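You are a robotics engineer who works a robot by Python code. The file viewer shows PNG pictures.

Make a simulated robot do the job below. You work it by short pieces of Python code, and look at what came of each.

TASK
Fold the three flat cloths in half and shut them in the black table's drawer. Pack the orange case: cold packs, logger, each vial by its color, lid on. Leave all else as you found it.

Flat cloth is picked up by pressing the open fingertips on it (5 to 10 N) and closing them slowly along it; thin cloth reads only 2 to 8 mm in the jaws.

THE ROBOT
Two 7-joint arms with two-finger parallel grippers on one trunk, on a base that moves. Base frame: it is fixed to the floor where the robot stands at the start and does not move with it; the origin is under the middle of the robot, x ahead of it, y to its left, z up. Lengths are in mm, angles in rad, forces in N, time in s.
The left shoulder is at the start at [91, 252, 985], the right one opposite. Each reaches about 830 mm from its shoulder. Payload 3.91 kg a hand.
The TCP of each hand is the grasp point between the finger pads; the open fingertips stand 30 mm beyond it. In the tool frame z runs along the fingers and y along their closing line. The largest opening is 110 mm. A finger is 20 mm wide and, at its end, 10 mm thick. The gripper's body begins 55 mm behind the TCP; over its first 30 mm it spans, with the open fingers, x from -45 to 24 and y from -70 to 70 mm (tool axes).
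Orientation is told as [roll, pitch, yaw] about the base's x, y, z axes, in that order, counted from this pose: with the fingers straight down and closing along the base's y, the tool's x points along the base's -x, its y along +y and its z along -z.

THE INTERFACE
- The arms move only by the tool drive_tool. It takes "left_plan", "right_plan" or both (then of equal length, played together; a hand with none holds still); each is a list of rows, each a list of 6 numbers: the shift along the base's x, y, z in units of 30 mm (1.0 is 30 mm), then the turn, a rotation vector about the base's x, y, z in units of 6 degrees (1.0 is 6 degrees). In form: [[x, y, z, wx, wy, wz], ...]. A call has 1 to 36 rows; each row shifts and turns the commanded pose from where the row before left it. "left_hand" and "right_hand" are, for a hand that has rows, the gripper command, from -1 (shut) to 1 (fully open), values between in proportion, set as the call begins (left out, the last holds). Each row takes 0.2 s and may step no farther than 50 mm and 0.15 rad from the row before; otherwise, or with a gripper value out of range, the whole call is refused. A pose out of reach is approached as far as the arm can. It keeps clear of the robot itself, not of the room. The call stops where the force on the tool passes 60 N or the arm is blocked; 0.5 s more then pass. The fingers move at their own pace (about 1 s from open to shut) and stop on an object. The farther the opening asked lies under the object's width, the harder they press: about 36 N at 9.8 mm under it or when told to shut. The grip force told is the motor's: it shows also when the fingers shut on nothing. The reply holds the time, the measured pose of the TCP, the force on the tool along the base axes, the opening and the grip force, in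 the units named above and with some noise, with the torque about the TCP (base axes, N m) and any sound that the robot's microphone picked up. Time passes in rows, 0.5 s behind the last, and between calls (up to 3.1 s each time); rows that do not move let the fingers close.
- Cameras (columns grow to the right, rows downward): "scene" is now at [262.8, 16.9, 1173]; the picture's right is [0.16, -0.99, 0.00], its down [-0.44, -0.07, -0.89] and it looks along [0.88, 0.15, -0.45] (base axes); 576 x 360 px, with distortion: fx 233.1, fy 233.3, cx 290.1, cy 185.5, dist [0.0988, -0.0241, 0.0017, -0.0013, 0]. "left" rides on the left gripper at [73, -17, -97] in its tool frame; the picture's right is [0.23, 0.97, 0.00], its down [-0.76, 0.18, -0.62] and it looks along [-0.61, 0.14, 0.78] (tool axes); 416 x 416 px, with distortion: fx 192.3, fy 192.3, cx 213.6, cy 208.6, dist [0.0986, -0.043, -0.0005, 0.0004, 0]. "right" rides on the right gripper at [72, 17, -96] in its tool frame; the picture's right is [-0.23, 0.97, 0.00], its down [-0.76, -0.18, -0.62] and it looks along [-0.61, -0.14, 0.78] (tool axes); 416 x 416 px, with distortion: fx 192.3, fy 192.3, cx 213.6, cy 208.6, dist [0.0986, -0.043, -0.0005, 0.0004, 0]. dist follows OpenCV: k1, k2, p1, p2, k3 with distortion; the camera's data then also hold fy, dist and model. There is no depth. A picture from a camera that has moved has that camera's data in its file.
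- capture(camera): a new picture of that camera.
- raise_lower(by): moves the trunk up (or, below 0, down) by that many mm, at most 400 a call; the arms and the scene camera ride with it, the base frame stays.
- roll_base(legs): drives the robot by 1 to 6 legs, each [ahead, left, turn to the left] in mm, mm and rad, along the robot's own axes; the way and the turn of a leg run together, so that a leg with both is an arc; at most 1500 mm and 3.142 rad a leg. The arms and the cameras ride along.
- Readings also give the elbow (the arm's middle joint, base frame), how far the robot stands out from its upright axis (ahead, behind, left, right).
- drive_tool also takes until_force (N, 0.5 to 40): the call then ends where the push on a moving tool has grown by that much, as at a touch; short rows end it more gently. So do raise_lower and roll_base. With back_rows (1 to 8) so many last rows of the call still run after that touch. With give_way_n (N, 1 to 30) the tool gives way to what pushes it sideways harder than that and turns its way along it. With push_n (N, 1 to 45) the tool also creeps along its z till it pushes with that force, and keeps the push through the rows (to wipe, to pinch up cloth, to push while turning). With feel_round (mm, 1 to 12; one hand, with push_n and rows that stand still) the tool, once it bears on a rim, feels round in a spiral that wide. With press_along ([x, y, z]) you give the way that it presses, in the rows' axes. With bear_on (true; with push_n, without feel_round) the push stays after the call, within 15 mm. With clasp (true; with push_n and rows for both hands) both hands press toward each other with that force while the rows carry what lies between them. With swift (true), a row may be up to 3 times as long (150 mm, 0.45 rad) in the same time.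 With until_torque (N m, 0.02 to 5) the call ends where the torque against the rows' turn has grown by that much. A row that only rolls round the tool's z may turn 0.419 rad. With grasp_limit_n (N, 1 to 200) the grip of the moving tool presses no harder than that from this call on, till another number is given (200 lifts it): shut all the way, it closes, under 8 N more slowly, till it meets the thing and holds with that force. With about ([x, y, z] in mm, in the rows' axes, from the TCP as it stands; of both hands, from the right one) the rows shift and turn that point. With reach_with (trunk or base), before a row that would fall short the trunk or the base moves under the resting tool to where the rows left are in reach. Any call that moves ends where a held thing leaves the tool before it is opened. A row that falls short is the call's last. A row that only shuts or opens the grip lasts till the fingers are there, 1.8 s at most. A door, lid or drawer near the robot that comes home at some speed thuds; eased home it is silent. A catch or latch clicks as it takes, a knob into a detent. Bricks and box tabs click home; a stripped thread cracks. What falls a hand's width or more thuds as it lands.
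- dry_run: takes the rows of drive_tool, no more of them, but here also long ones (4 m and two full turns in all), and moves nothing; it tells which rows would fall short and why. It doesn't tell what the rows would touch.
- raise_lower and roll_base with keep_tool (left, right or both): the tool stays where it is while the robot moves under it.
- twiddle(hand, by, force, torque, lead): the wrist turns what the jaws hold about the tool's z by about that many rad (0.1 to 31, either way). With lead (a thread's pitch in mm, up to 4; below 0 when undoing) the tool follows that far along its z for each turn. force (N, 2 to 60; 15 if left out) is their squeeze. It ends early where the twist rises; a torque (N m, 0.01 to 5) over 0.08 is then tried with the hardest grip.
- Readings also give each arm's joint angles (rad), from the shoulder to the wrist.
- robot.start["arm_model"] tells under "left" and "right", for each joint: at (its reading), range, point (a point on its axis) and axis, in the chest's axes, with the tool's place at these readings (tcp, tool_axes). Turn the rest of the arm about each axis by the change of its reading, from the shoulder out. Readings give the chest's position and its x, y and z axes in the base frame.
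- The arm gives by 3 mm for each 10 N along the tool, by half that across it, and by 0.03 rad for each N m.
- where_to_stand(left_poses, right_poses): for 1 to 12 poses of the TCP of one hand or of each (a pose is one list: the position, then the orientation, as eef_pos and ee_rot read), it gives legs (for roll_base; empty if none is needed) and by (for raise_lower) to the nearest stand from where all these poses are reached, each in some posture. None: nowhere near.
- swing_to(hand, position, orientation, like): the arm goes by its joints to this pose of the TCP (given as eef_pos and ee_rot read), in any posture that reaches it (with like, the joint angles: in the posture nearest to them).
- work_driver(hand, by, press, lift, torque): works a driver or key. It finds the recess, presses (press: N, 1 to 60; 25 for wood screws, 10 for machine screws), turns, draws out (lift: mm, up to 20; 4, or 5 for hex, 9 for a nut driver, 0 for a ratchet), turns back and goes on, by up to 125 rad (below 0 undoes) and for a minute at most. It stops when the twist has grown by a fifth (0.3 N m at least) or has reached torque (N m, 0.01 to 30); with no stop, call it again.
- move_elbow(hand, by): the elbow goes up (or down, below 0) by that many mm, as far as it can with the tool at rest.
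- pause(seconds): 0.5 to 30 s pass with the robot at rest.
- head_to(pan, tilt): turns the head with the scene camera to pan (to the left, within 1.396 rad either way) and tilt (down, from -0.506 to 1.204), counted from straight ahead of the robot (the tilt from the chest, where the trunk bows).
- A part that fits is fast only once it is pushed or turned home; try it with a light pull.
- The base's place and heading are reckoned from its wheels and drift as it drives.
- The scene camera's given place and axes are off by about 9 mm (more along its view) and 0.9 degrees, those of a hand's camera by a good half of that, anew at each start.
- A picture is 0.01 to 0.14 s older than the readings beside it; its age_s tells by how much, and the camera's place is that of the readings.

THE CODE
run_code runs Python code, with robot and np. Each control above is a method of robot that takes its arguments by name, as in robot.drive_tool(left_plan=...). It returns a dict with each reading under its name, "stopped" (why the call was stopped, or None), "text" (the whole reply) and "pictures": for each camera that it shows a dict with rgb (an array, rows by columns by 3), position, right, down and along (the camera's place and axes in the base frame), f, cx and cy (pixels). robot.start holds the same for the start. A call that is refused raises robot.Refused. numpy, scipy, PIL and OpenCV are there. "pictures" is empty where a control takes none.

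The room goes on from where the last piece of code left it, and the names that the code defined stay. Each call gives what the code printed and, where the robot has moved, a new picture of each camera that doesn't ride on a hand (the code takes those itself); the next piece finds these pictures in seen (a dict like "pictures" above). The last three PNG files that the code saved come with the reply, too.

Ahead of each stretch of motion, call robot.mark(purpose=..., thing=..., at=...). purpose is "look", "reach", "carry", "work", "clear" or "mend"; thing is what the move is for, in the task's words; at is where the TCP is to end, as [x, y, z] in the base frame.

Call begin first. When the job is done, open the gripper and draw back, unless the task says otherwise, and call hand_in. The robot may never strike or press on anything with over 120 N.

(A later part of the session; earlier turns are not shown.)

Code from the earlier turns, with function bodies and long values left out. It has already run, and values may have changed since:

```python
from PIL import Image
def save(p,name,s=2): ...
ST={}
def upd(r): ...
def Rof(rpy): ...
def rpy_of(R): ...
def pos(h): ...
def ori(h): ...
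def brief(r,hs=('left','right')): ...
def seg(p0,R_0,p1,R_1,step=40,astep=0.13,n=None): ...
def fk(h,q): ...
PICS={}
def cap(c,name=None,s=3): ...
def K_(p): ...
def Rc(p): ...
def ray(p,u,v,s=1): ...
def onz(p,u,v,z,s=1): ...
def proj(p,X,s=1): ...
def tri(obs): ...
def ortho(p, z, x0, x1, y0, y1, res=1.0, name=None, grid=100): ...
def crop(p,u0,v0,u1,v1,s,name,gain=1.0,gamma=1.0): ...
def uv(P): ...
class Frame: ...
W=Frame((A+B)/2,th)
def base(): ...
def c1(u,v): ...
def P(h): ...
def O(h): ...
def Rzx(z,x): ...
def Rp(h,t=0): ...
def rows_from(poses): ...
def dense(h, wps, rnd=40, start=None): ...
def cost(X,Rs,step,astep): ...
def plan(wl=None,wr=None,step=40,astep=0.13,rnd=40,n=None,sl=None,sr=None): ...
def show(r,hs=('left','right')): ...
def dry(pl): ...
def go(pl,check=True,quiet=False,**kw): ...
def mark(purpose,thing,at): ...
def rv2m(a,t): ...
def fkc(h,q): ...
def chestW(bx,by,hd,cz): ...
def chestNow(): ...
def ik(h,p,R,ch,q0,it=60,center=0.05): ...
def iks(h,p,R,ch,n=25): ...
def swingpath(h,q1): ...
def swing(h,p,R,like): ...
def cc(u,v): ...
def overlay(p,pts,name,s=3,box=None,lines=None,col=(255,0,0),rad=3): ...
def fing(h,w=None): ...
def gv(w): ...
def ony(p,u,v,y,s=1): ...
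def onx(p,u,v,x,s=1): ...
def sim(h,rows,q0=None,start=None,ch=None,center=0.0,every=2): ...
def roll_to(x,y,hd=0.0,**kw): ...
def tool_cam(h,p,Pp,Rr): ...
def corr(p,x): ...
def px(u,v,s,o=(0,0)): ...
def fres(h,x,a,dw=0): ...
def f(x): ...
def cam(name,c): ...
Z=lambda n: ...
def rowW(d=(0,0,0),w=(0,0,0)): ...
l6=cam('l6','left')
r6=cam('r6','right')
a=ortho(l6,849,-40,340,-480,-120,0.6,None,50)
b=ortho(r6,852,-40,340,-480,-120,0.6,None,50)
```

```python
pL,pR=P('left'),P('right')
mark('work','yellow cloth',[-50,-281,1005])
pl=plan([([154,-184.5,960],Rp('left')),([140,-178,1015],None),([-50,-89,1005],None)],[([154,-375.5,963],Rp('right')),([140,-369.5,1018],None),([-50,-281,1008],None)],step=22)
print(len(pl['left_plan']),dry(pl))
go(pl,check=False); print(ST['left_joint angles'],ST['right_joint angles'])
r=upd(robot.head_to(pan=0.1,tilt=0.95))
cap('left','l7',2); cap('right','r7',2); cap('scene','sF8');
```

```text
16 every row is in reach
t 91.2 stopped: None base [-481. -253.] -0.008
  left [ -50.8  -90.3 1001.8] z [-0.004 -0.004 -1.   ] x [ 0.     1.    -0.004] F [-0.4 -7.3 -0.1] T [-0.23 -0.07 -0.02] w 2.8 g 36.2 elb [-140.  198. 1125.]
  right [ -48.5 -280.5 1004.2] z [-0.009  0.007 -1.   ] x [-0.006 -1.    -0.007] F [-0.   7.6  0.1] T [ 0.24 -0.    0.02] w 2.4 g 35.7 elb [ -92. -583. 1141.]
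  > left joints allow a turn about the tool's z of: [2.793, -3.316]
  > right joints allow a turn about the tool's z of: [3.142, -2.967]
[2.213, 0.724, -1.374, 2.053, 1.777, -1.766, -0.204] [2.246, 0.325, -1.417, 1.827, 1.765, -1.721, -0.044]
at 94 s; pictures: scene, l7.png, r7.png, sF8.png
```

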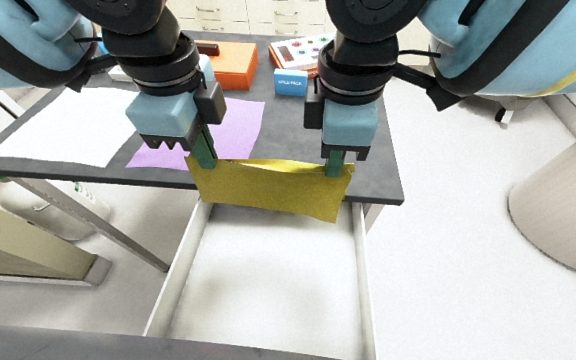

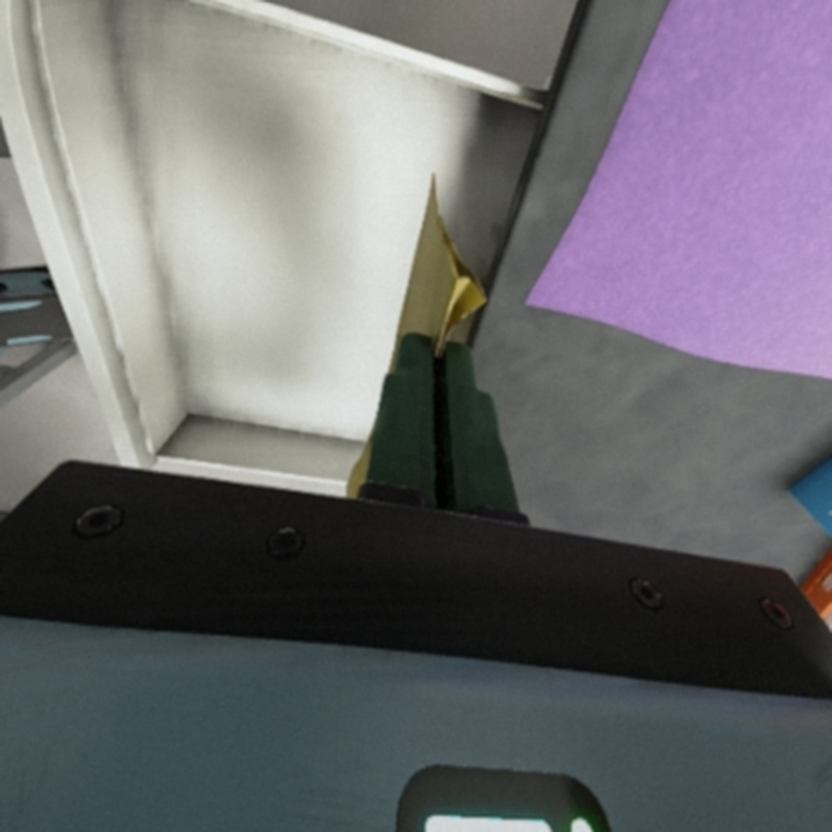

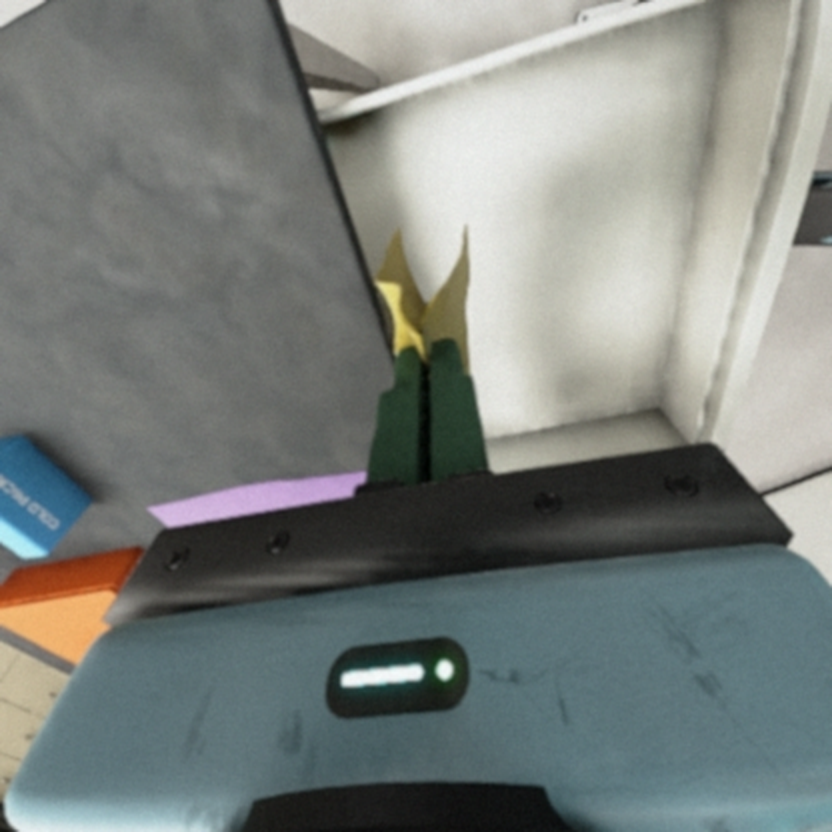

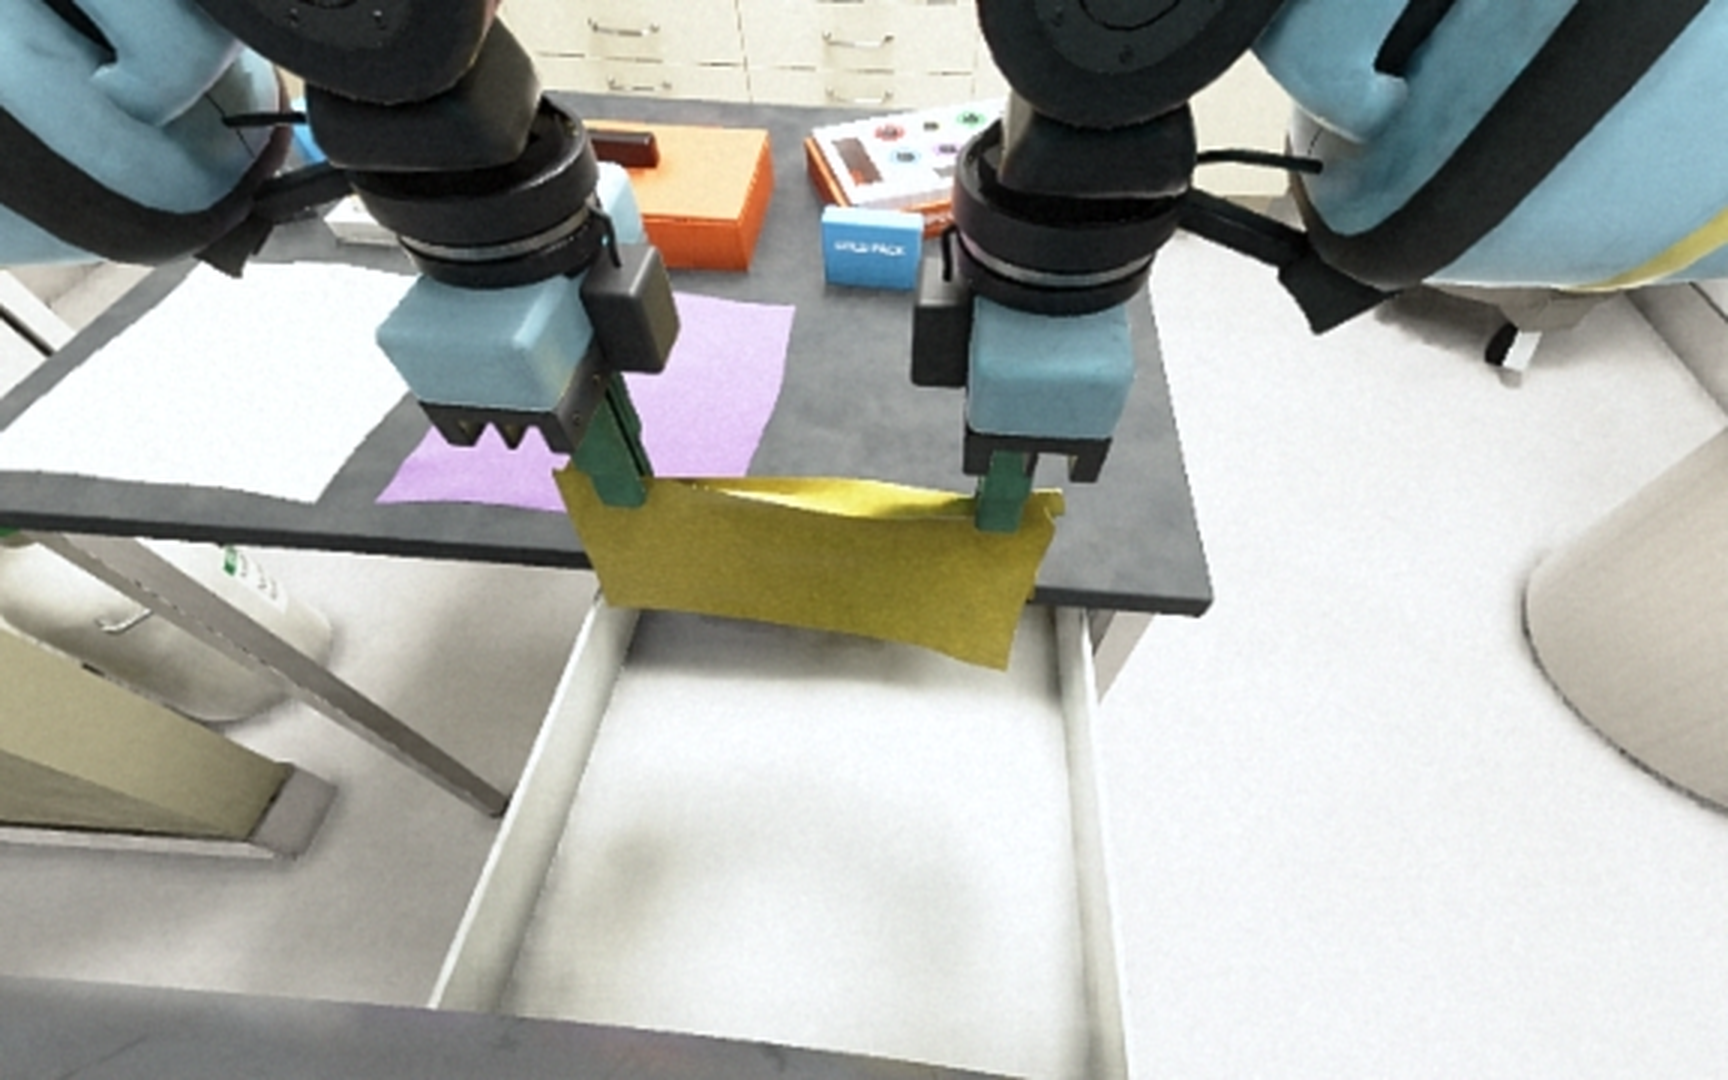

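```python
l7=cam('l7','left'); r7=cam('r7','right'); sF8=cam('sF8','scene')
def lineX(obs):
    # line along X seen in several pictures: returns Y,z
    A=[];b=[]
    for o in obs:
        c,d=ray(*o); n=np.array([-d[2],d[1]]); n/=np.linalg.norm(n); A.append(n); b.append(n@c[1:])
    x,*_=np.linalg.lstsq(np.array(A),np.array(b),rcond=None); return x,(np.array(A)@x-b).round(1)
print('R wall top',lineX([(l7,200,463,2),(l7,340,480,2),(r7,350,115,2),(r7,600,40,2)]))
print('L wall top',lineX([(l7,500,97,2),(l7,250,18,2),(sF8,520,812,3),(sF8,445,990,3)]))
print('R floor',lineX([(l7,200,416,2),(l7,350,438,2),(sF8,1062,720,3),(sF8,1085,1050,3)]))
print('L floor',lineX([(r7,650,409,2),(r7,500,436,2),(sF8,610,700,3),(sF8,505,1000,3)]))
for z in (800,810): print(z,onz(l7,157,457,z,2),onz(r7,697,443,z,2))
for z in (720,730,740): print(z,onz(l7,188,415,z,2),onz(r7,659,408,z,2))
print('corners',tri([(r7,467,224,2),(sF8,1005,670,3)]),tri([(l7,434,172,2),(sF8,607,604,3)]))
print(ony(r7,467,224,-308,2),ony(r7,400,227,-308,2),ony(l7,434,172,-52,2))
print('table edge',onz(l7,520,210,848,2),onz(r7,340,170,851,2))
```

```text
R wall top (array([-359.219,  803.117]), array([ 2. , -2. ,  1.3, -1.2]))
L wall top (array([-12.793, 782.66 ]), array([-0.6,  0.5,  0.8, -0.8]))
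R floor (array([-367.252,  725.092]), array([ 2.2, -2.2,  1.5, -1.4]))
L floor (array([-33.792, 757.568]), array([ 0.1, -0.1, -0.5,  0.5]))
800 [-273.417 -366.344  800.   ] [-281.753  -12.94   800.   ]
810 [-266.412 -354.574  810.   ] [-274.772  -24.124  810.   ]
720 [-282.138 -376.778  720.   ] [-282.439    1.764  720.   ]
730 [-276.401 -367.25   730.   ] [-276.872   -7.503  730.   ]
740 [-270.664 -357.722  740.   ] [-271.304  -16.77   740.   ]
corners (array([ -78.514, -302.247,  866.569]), [1.6, 1.6]) (array([-55.621, -51.774, 858.163]), [5.0, 5.0])
[ -76.129 -308.     895.877] [ -39.878 -308.     864.33 ] [-58.216 -52.    827.527]
table edge [ -7.9   -55.663 848.   ] [ -13.994 -339.826  851.   ]
at 94 s; pictures: none, as the robot has not moved
```

```python
def laypath(yl,yr,dz=0,xe=-160,dzr=3):
    F=[(-26,900,0),(-26,852,2),(-62,834,6),(-112,796,12),(xe,752,16)]
    out=[]
    for h,y,o in(('left',yl,0),('right',yr,dzr)):
        out.append([(np.array([x,y,z+dz+o])-30*Rp(h,t)[:,2],Rp(h,t)) for x,z,t in F])
    return out
wl,wr=laypath(-92,-279,dzr=2)
pl=plan(wl,wr,step=15,rnd=20); t=dry(pl); print(len(pl['left_plan']),t)
if 'every row' in t:
    mark('carry','yellow cloth',wr[-1][0])
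    go(pl,check=False); print(ST['left_joint angles'],ST['right_joint angles'])
    cap('left','l8',2); cap('right','r8',2); cap('scene','sF9');
```

```text
20 left hand would fall short: row 19, 20 (row 19: joint 4 at its end (1 is at the shoulder); short by 12.0 mm and 0.017 rad; the last pose is in reach with the trunk moved by 50.0 mm; with reach_with the robot looks for a place from which the rows are in reach)
at 94 s; pictures: scene
```

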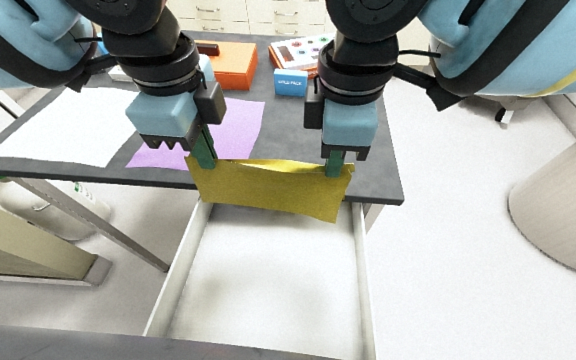

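```python
mark('carry','yellow cloth',wr[-1][0])
go(plan(wl[:1],wr[:1],step=20),check=False)
r=upd(robot.raise_lower(by=50,keep_tool='both')); show(r)
pl=plan(wl[1:],wr[1:],step=15,rnd=20); t=dry(pl); print(len(pl['left_plan']),t)
if 'every row' in t:
    go(pl,check=False); print(ST['left_joint angles'],ST['right_joint angles'])
    cap('left','l8',2); cap('right','r8',2); cap('scene','sF9');
```

```text
t 94.8 stopped: None base [-481. -253.] -0.008
  left [-25.3 -91.2 930.4] z [ 0.004  0.005 -1.   ] x [0.    1.    0.005] F [-0.3 -3.7 -0.5] T [-0.1  -0.02 -0.01] w 2.8 g 36.3 elb [-135.  195. 1087.]
  right [ -25.8 -279.8  932. ] z [ 0.002 -0.003 -1.   ] x [ 0.003 -1.     0.003] F [-0.1  3.5  0.1] T [ 0.15 -0.01  0.01] w 2.4 g 36.4 elb [ -87. -581. 1100.]
  > left joints allow a turn about the tool's z of: [2.618, -3.142]
  > right joints allow a turn about the tool's z of: [3.142, -2.793]
t 96.6 stopped: None base [-481. -253.] -0.008
  left [-25.6 -91.1 929.6] z [ 0.004  0.004 -1.   ] x [0.    1.    0.004] F [-0.2 -4.  -0.3] T [-0.09 -0.03 -0.01] w 2.8 g 36.1 elb [-144.  194. 1121.]
  right [ -25.6 -279.8  931.4] z [ 0.002 -0.003 -1.   ] x [ 0.003 -1.     0.003] F [-0.2  3.9  0.5] T [ 0.14 -0.02  0.01] w 2.4 g 35.9 elb [ -96. -579. 1129.]
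15 every row is in reach
t 100.1 stopped: None base [-481. -253.] -0.008
  left [-168.3  -92.3  780.5] z [ 0.271  0.002 -0.963] x [-0.008  1.     0.   ] F [-0.3 -1.2 -0.2] T [-0.01  0.01 -0.01] w 2.8 g 36.1 elb [-185.  209. 1020.]
  right [-169.1 -279.4  782.4] z [ 0.271 -0.006 -0.963] x [ 0.002 -1.     0.007] F [ 0.1  0.9 -0.1] T [0.09 0.06 0.03] w 2.4 g 35.6 elb [-110. -558. 1035.]
  > left joints allow a turn about the tool's z of: [3.84, -4.363]
  > right joints allow a turn about the tool's z of: [3.316, -2.967]
[1.585, 0.761, -1.864, 2.424, 0.63, -1.504, 0.225] [1.74, 0.244, -1.95, 2.185, 0.831, -1.522, 0.49]
at 100 s; pictures: scene, l8.png, r8.png, sF9.png
```

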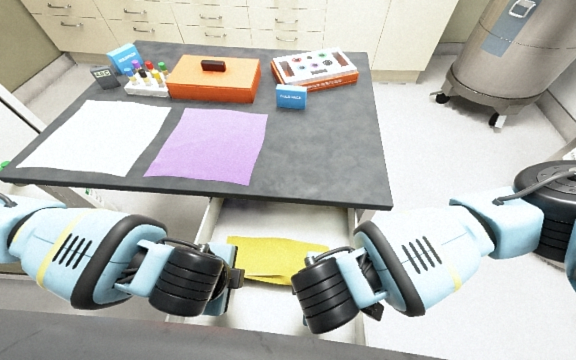

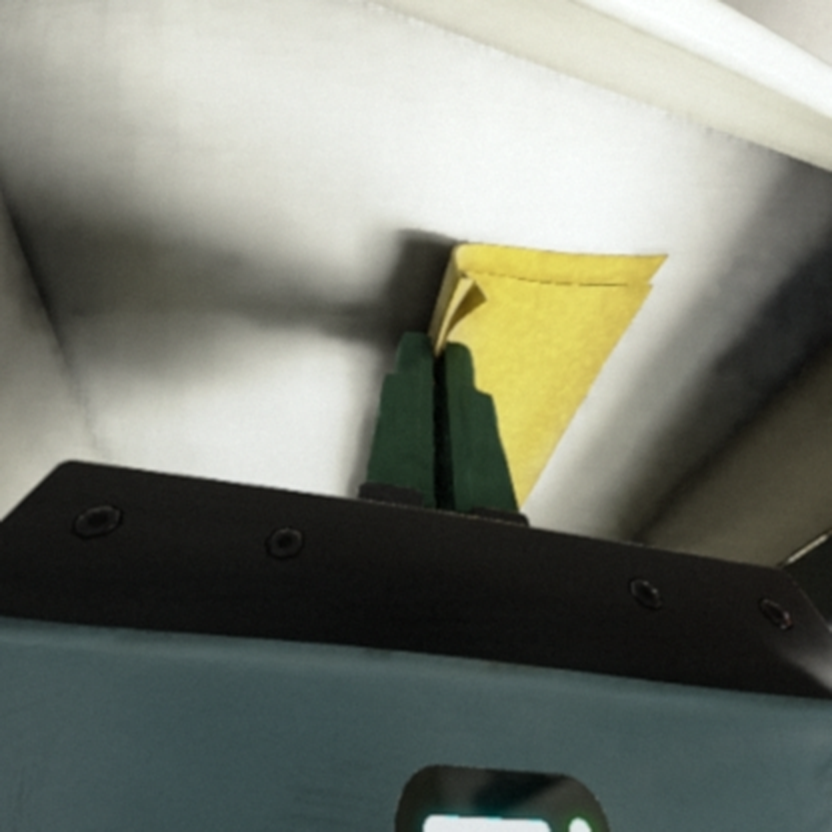

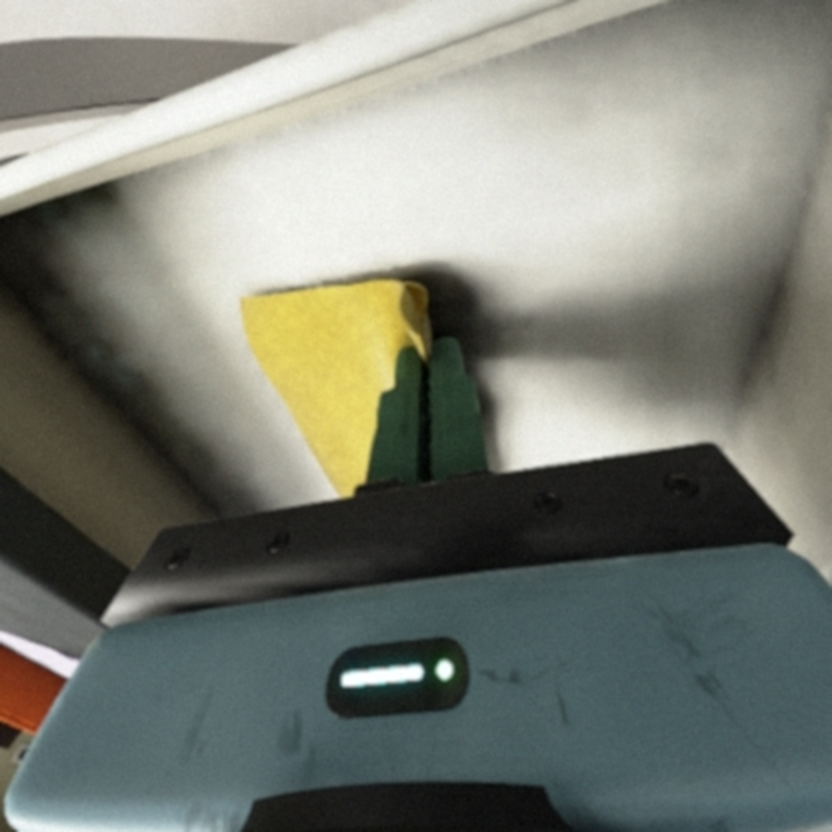

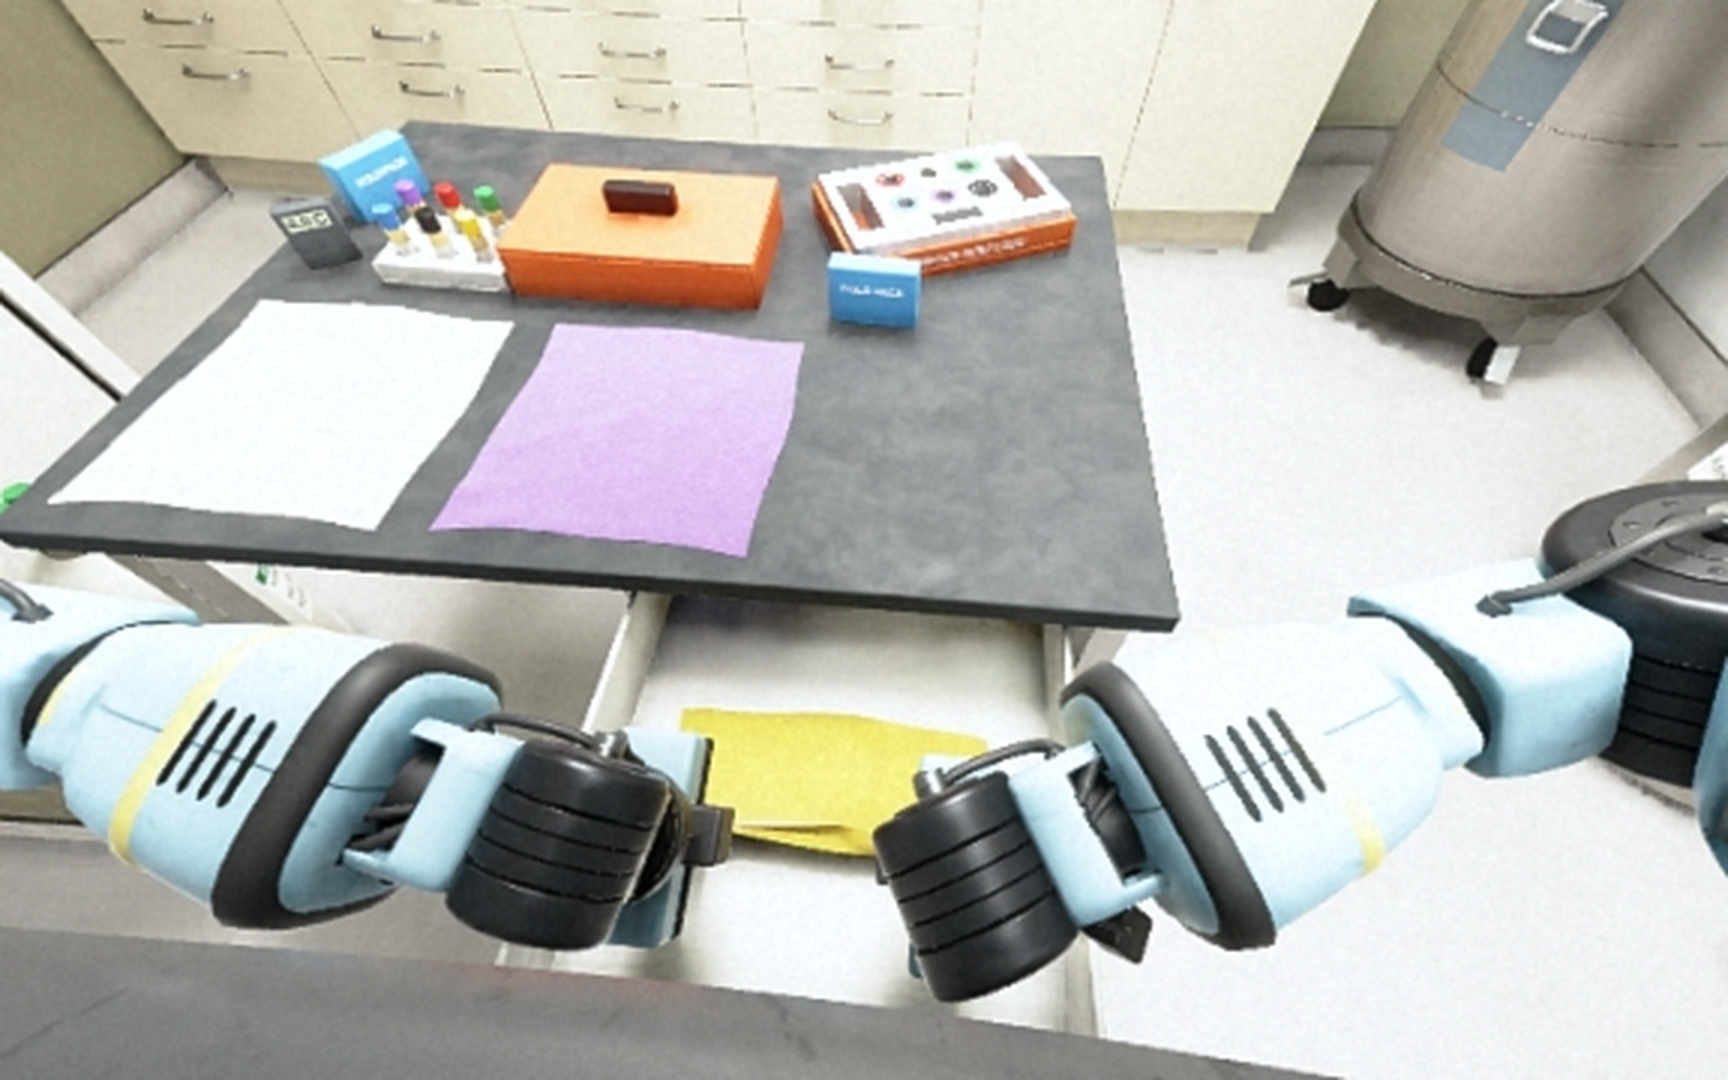

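```python
l8=cam('l8','left'); r8=cam('r8','right'); sF9=cam('sF9','scene')
print(tri([(l8,667,254,2),(sF9,682,708,3)]),tri([(r8,242,298,2),(sF9,985,740,3)]))
print('L floor',lineX([(r7,650,409,2),(r7,500,436,2),(l8,370,5,2),(l8,710,130,2)]))
print('R floor',lineX([(l7,200,416,2),(l7,350,438,2),(r8,200,157,2),(r8,620,12,2)]))
for z in (725,735): print(onz(l8,667,254,z,2),onz(l8,652,285,z,2),onz(r8,242,298,z,2))
print('back wall',onz(l8,650,520,728,2),onz(r8,200,480,728,2))
```

```text
(array([-51.922, -52.434, 716.994]), [3.6, 3.6]) (array([ -71.341, -312.329,  740.298]), [3.5, 3.5])
L floor (array([-10.224, 732.078]), array([ 0.1, -0.1,  0.3, -0.3]))
R floor (array([-361.278,  731.453]), array([ 2.2, -2.2, -1.3,  1.4]))
[-57.106 -48.702 725.   ] [-54.831 -61.697 725.   ] [ -59.415 -304.986  725.   ]
[-68.128 -46.881 735.   ] [-66.015 -58.944 735.   ] [ -69.316 -308.332  735.   ]
back wall [  88.644 -250.033  728.   ] [  75.135 -163.179  728.   ]
at 100 s; pictures: none, as the robot has not moved
```

```python
go({'left_plan':[rowW([-3,0,-6])],'right_plan':[rowW([-3,0,-6])]},check=False)
mark('clear','yellow cloth',P('right'))
go({'left_plan':Z(1),'right_plan':Z(1)},check=False,left_hand=gv(56),right_hand=gv(56))
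cap('left','l9',2); cap('right','r9',2);
```

```text
t 100.9 stopped: None base [-481. -253.] -0.008
  left [-171.   -91.8  774.9] z [ 0.271  0.002 -0.963] x [-0.006  1.     0.   ] F [-0.1 -1.  -0.3] T [-0.07  0.03 -0.03] w 2.8 g 35.9 elb [-187.  209. 1016.]
  right [-171.5 -279.   776.3] z [ 0.271 -0.007 -0.963] x [ 0.    -1.     0.007] F [-0.   1.1  0.4] T [0.09 0.07 0.03] w 2.4 g 36.3 elb [-111. -557. 1031.]
  > left joints allow a turn about the tool's z of: [3.84, -4.363]
  > right joints allow a turn about the tool's z of: [3.84, -2.793]
t 101.9 stopped: None base [-481. -253.] -0.008
  left [-171.   -91.1  774.9] z [ 0.269  0.002 -0.963] x [-0.008  1.     0.   ] F [-0.3  0.2 -0.3] T [-0.01 -0.04 -0.01] w 56.2 g 0.0 elb [-187.  209. 1017.]
  right [-172.1 -280.2  776.1] z [ 0.277 -0.007 -0.961] x [ 0.    -1.     0.007] F [ 0.2  0.  -0.1] T [0.01 0.02 0.  ] w 55.6 g 0.2 elb [-112. -557. 1030.]
  > left joints allow a turn about the tool's z of: [3.84, -4.363]
  > right joints allow a turn about the tool's z of: [3.84, -2.793]
at 102 s; pictures: scene, l9.png, r9.png
```

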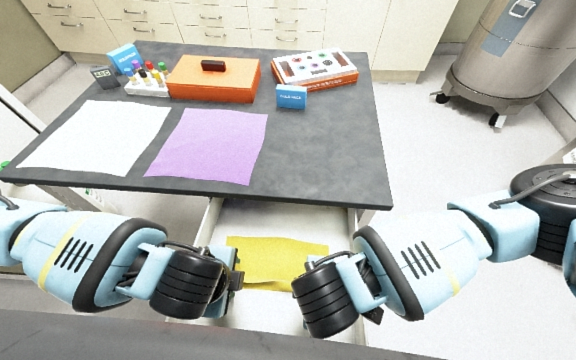

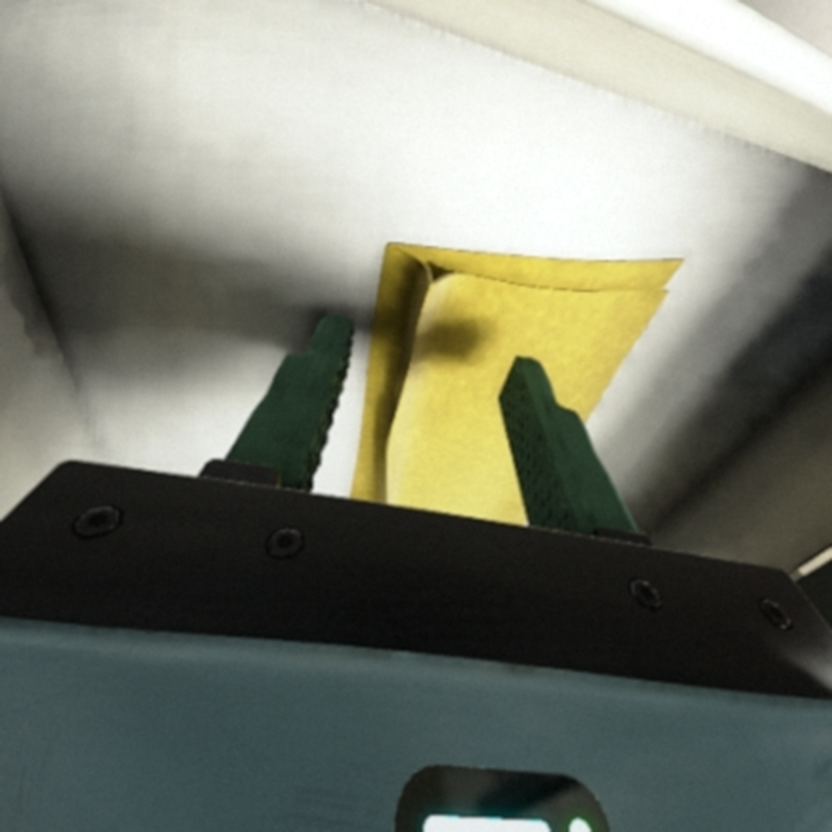

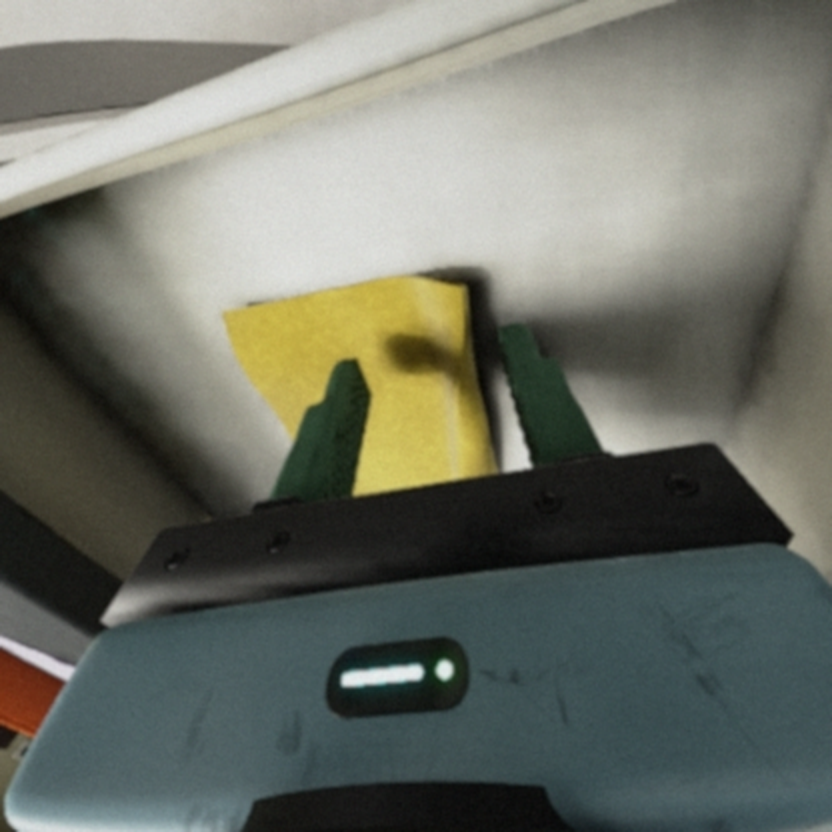

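```python
def outpath(yl,yr,yl2,yr2,xe=100,dz=0):
    out=[]
    for h,y,y2 in(('left',yl,yl2),('right',yr,yr2)):
        F=[(-152,y,780+dz,14),(-95,y,850,10),(-30,(y*2+y2)/3,915,4),(xe,y2,970,0)]
        out.append([(np.array([x,yy,z])-30*Rp(h,t)[:,2],Rp(h,t)) for x,yy,z,t in F])
    return out
wl,wr=outpath(-91,-280,-108,-298)
pl=plan(wl,wr,step=35); t=dry(pl); print(len(pl['left_plan']),t)
if 'every row' in t:
    mark('reach','purple cloth',[100,-80,1000])
    go(pl,check=False); print(ST['left_joint angles'],ST['right_joint angles'])
    cap('scene','sF10')
    roll_to(-481,-35)
    cap('left','l10',2); cap('right','r10',2);
```

```text
11 every row is in reach
t 104.6 stopped: None base [-481. -253.] -0.008
  left [  99.4 -108.2  999.8] z [ 0.005 -0.003 -1.   ] x [ 0.01   1.    -0.003] F [-0.2  0.1 -0.2] T [-0.01 -0.02  0.01] w 56.2 g 0.0 elb [-106.  120. 1154.]
  right [  99.9 -297.8 1000.6] z [-0.007 -0.003 -1.   ] x [ 0.    -1.     0.003] F [ 0.1 -0.1  0.2] T [0.02 0.   0.01] w 55.6 g 0.0 elb [ -90. -537. 1162.]
  > left joints allow a turn about the tool's z of: [2.269, -3.665]
  > right joints allow a turn about the tool's z of: [3.491, -2.443]
[2.066, 0.461, -1.473, 1.389, 1.578, -1.681, -0.642] [2.091, 0.19, -1.508, 1.19, 1.6, -1.667, -0.574]
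t 107.5 stopped: None base [-477.  -32.] -0.008
  left [100.1 110.6 999.9] z [ 0.009 -0.002 -1.   ] x [ 0.007  1.    -0.002] F [-0.3  0.1 -0.3] T [-0.   -0.04  0.  ] w 56.2 g 0.1 elb [-106.  340. 1154.]
  right [ 101.   -78.9 1000.1] z [-0.003 -0.004 -1.   ] x [ 0.001 -1.     0.004] F [ 0.4 -0.   0. ] T [0.01 0.06 0.  ] w 55.6 g 0.1 elb [ -88. -320. 1162.]
at 108 s; pictures: scene, sF10.png, l10.png, r10.png
```

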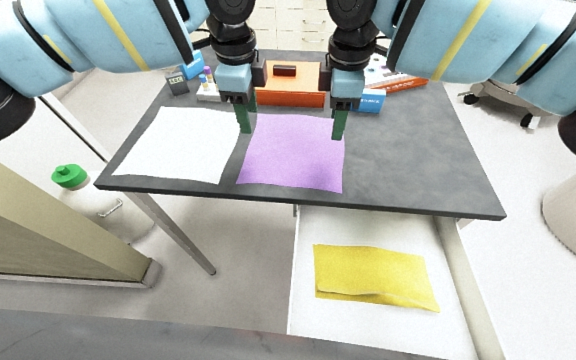

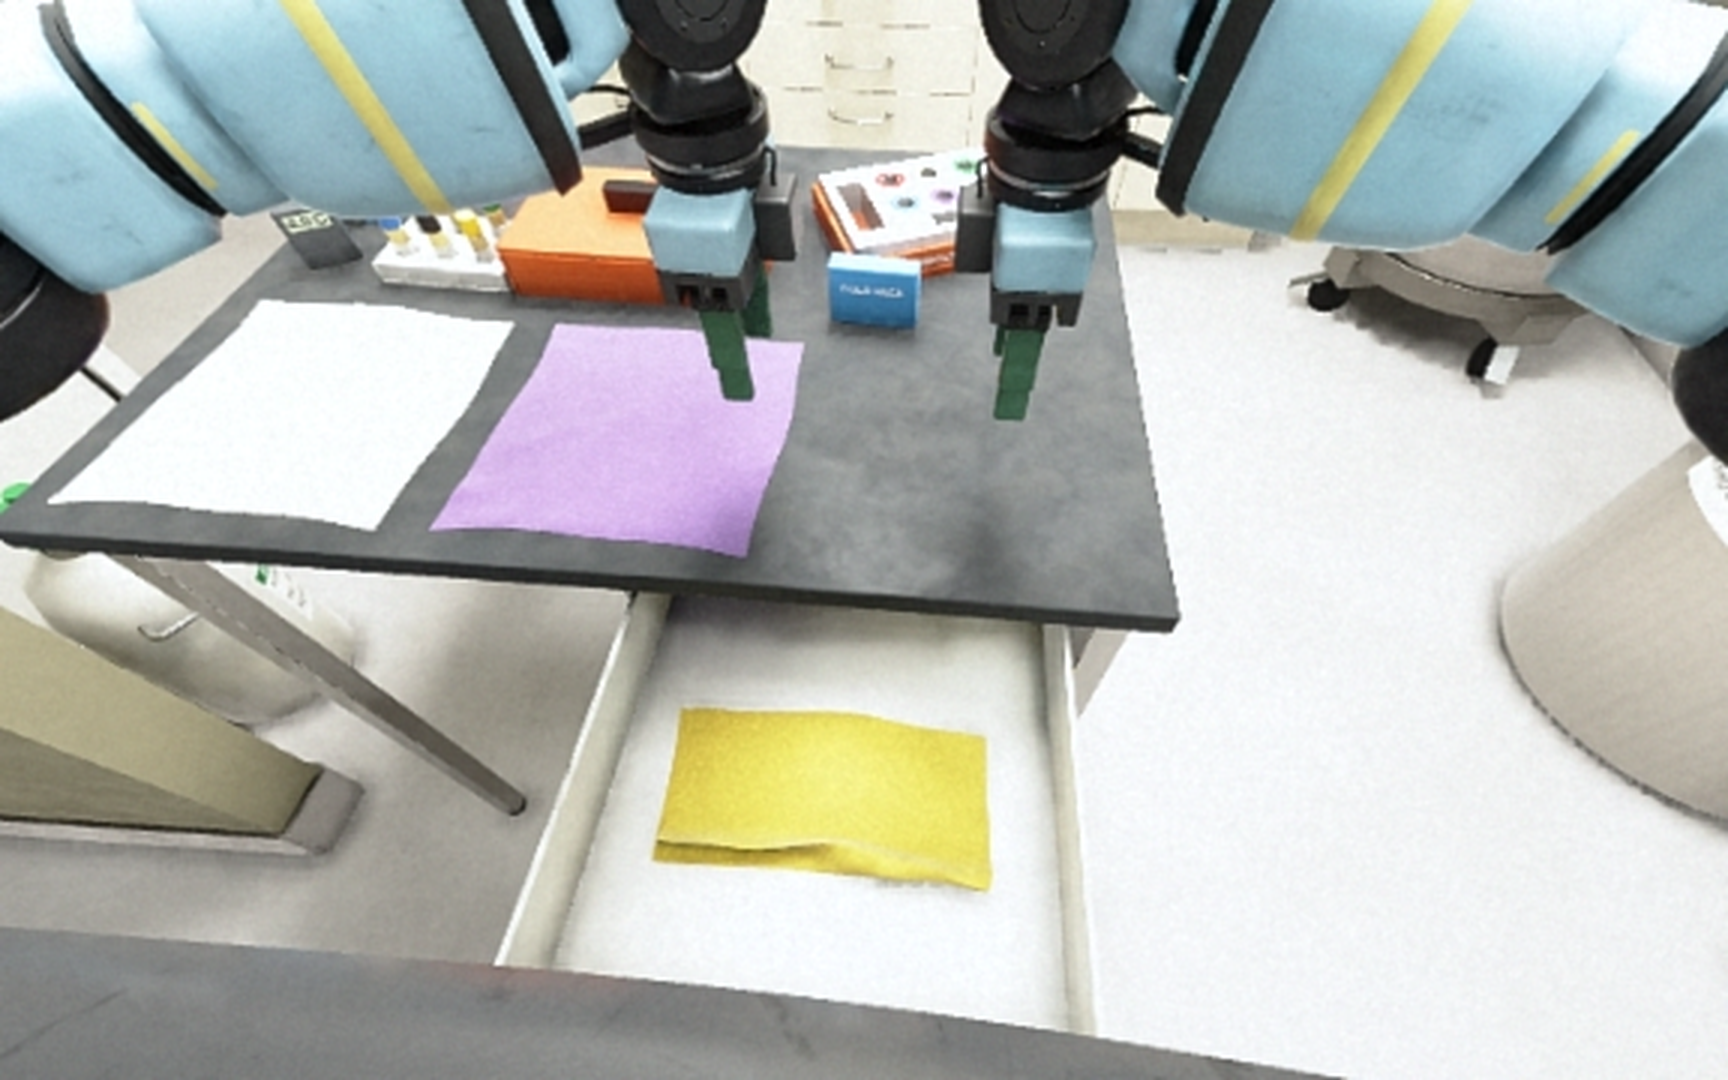

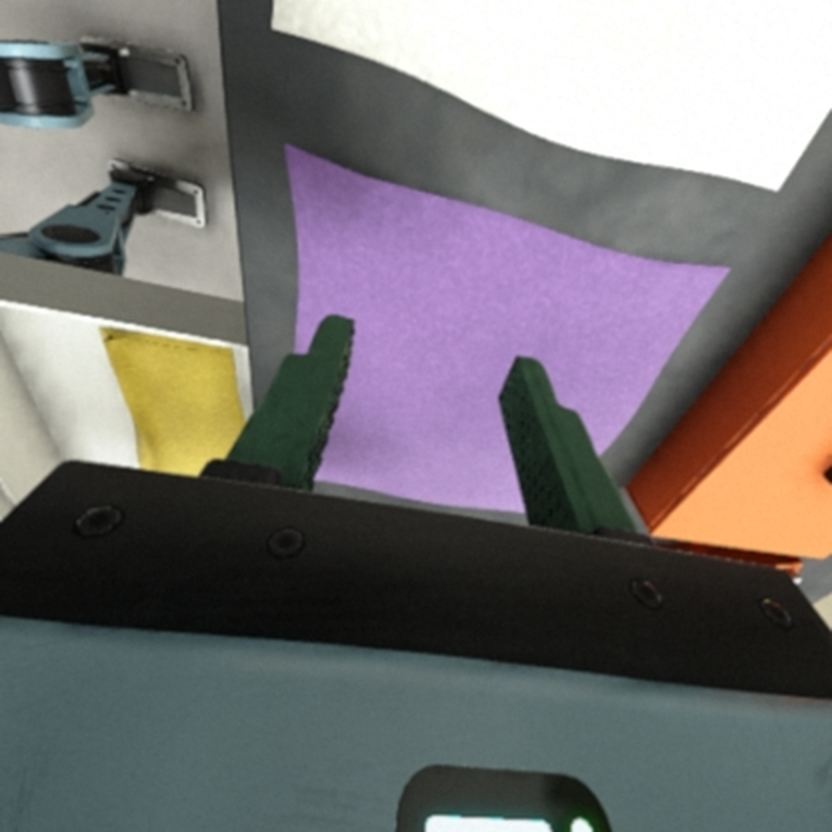

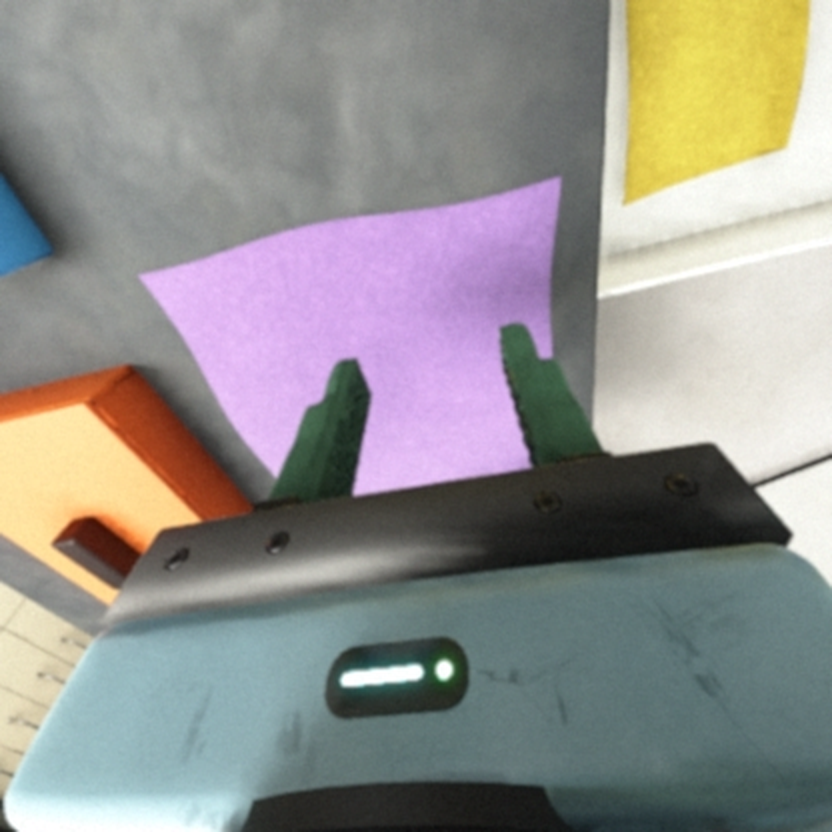

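```python
cap('scene','sF11')
l10=cam('l10','left'); r10=cam('r10','right')
print(onz(l10,285,142,849,2),onz(l10,731,268,849,2),onz(r10,562,176,852,2),onz(r10,139,275,852,2))
a=ortho(l10,849,-40,340,-160,200,0.6,None,50); b=ortho(r10,852,-40,340,-160,200,0.6,None,50)
Image.fromarray(np.hstack([a,b])).save('o1.png')
a=ortho(cam('sF10','scene'),733,-260,0,-380,0,0.5,None,50); b=ortho(cam('sF11','scene'),733,-260,0,-380,0,0.5,None,50)
c=ortho(cam('l9','left'),733,-260,0,-380,0,0.5,None,50); d=ortho(cam('r9','right'),735,-260,0,-380,0,0.5,None,50)
Image.fromarray(np.vstack([np.hstack([a,b]),np.hstack([c,d])])).save('o2.png')
```

```text
[ 18.554 146.345 849.   ] [278.569 141.757 849.   ] [  18.289 -109.138  852.   ] [ 279.475 -113.841  852.   ]
at 108 s; pictures: sF11.png, o1.png, o2.png
```

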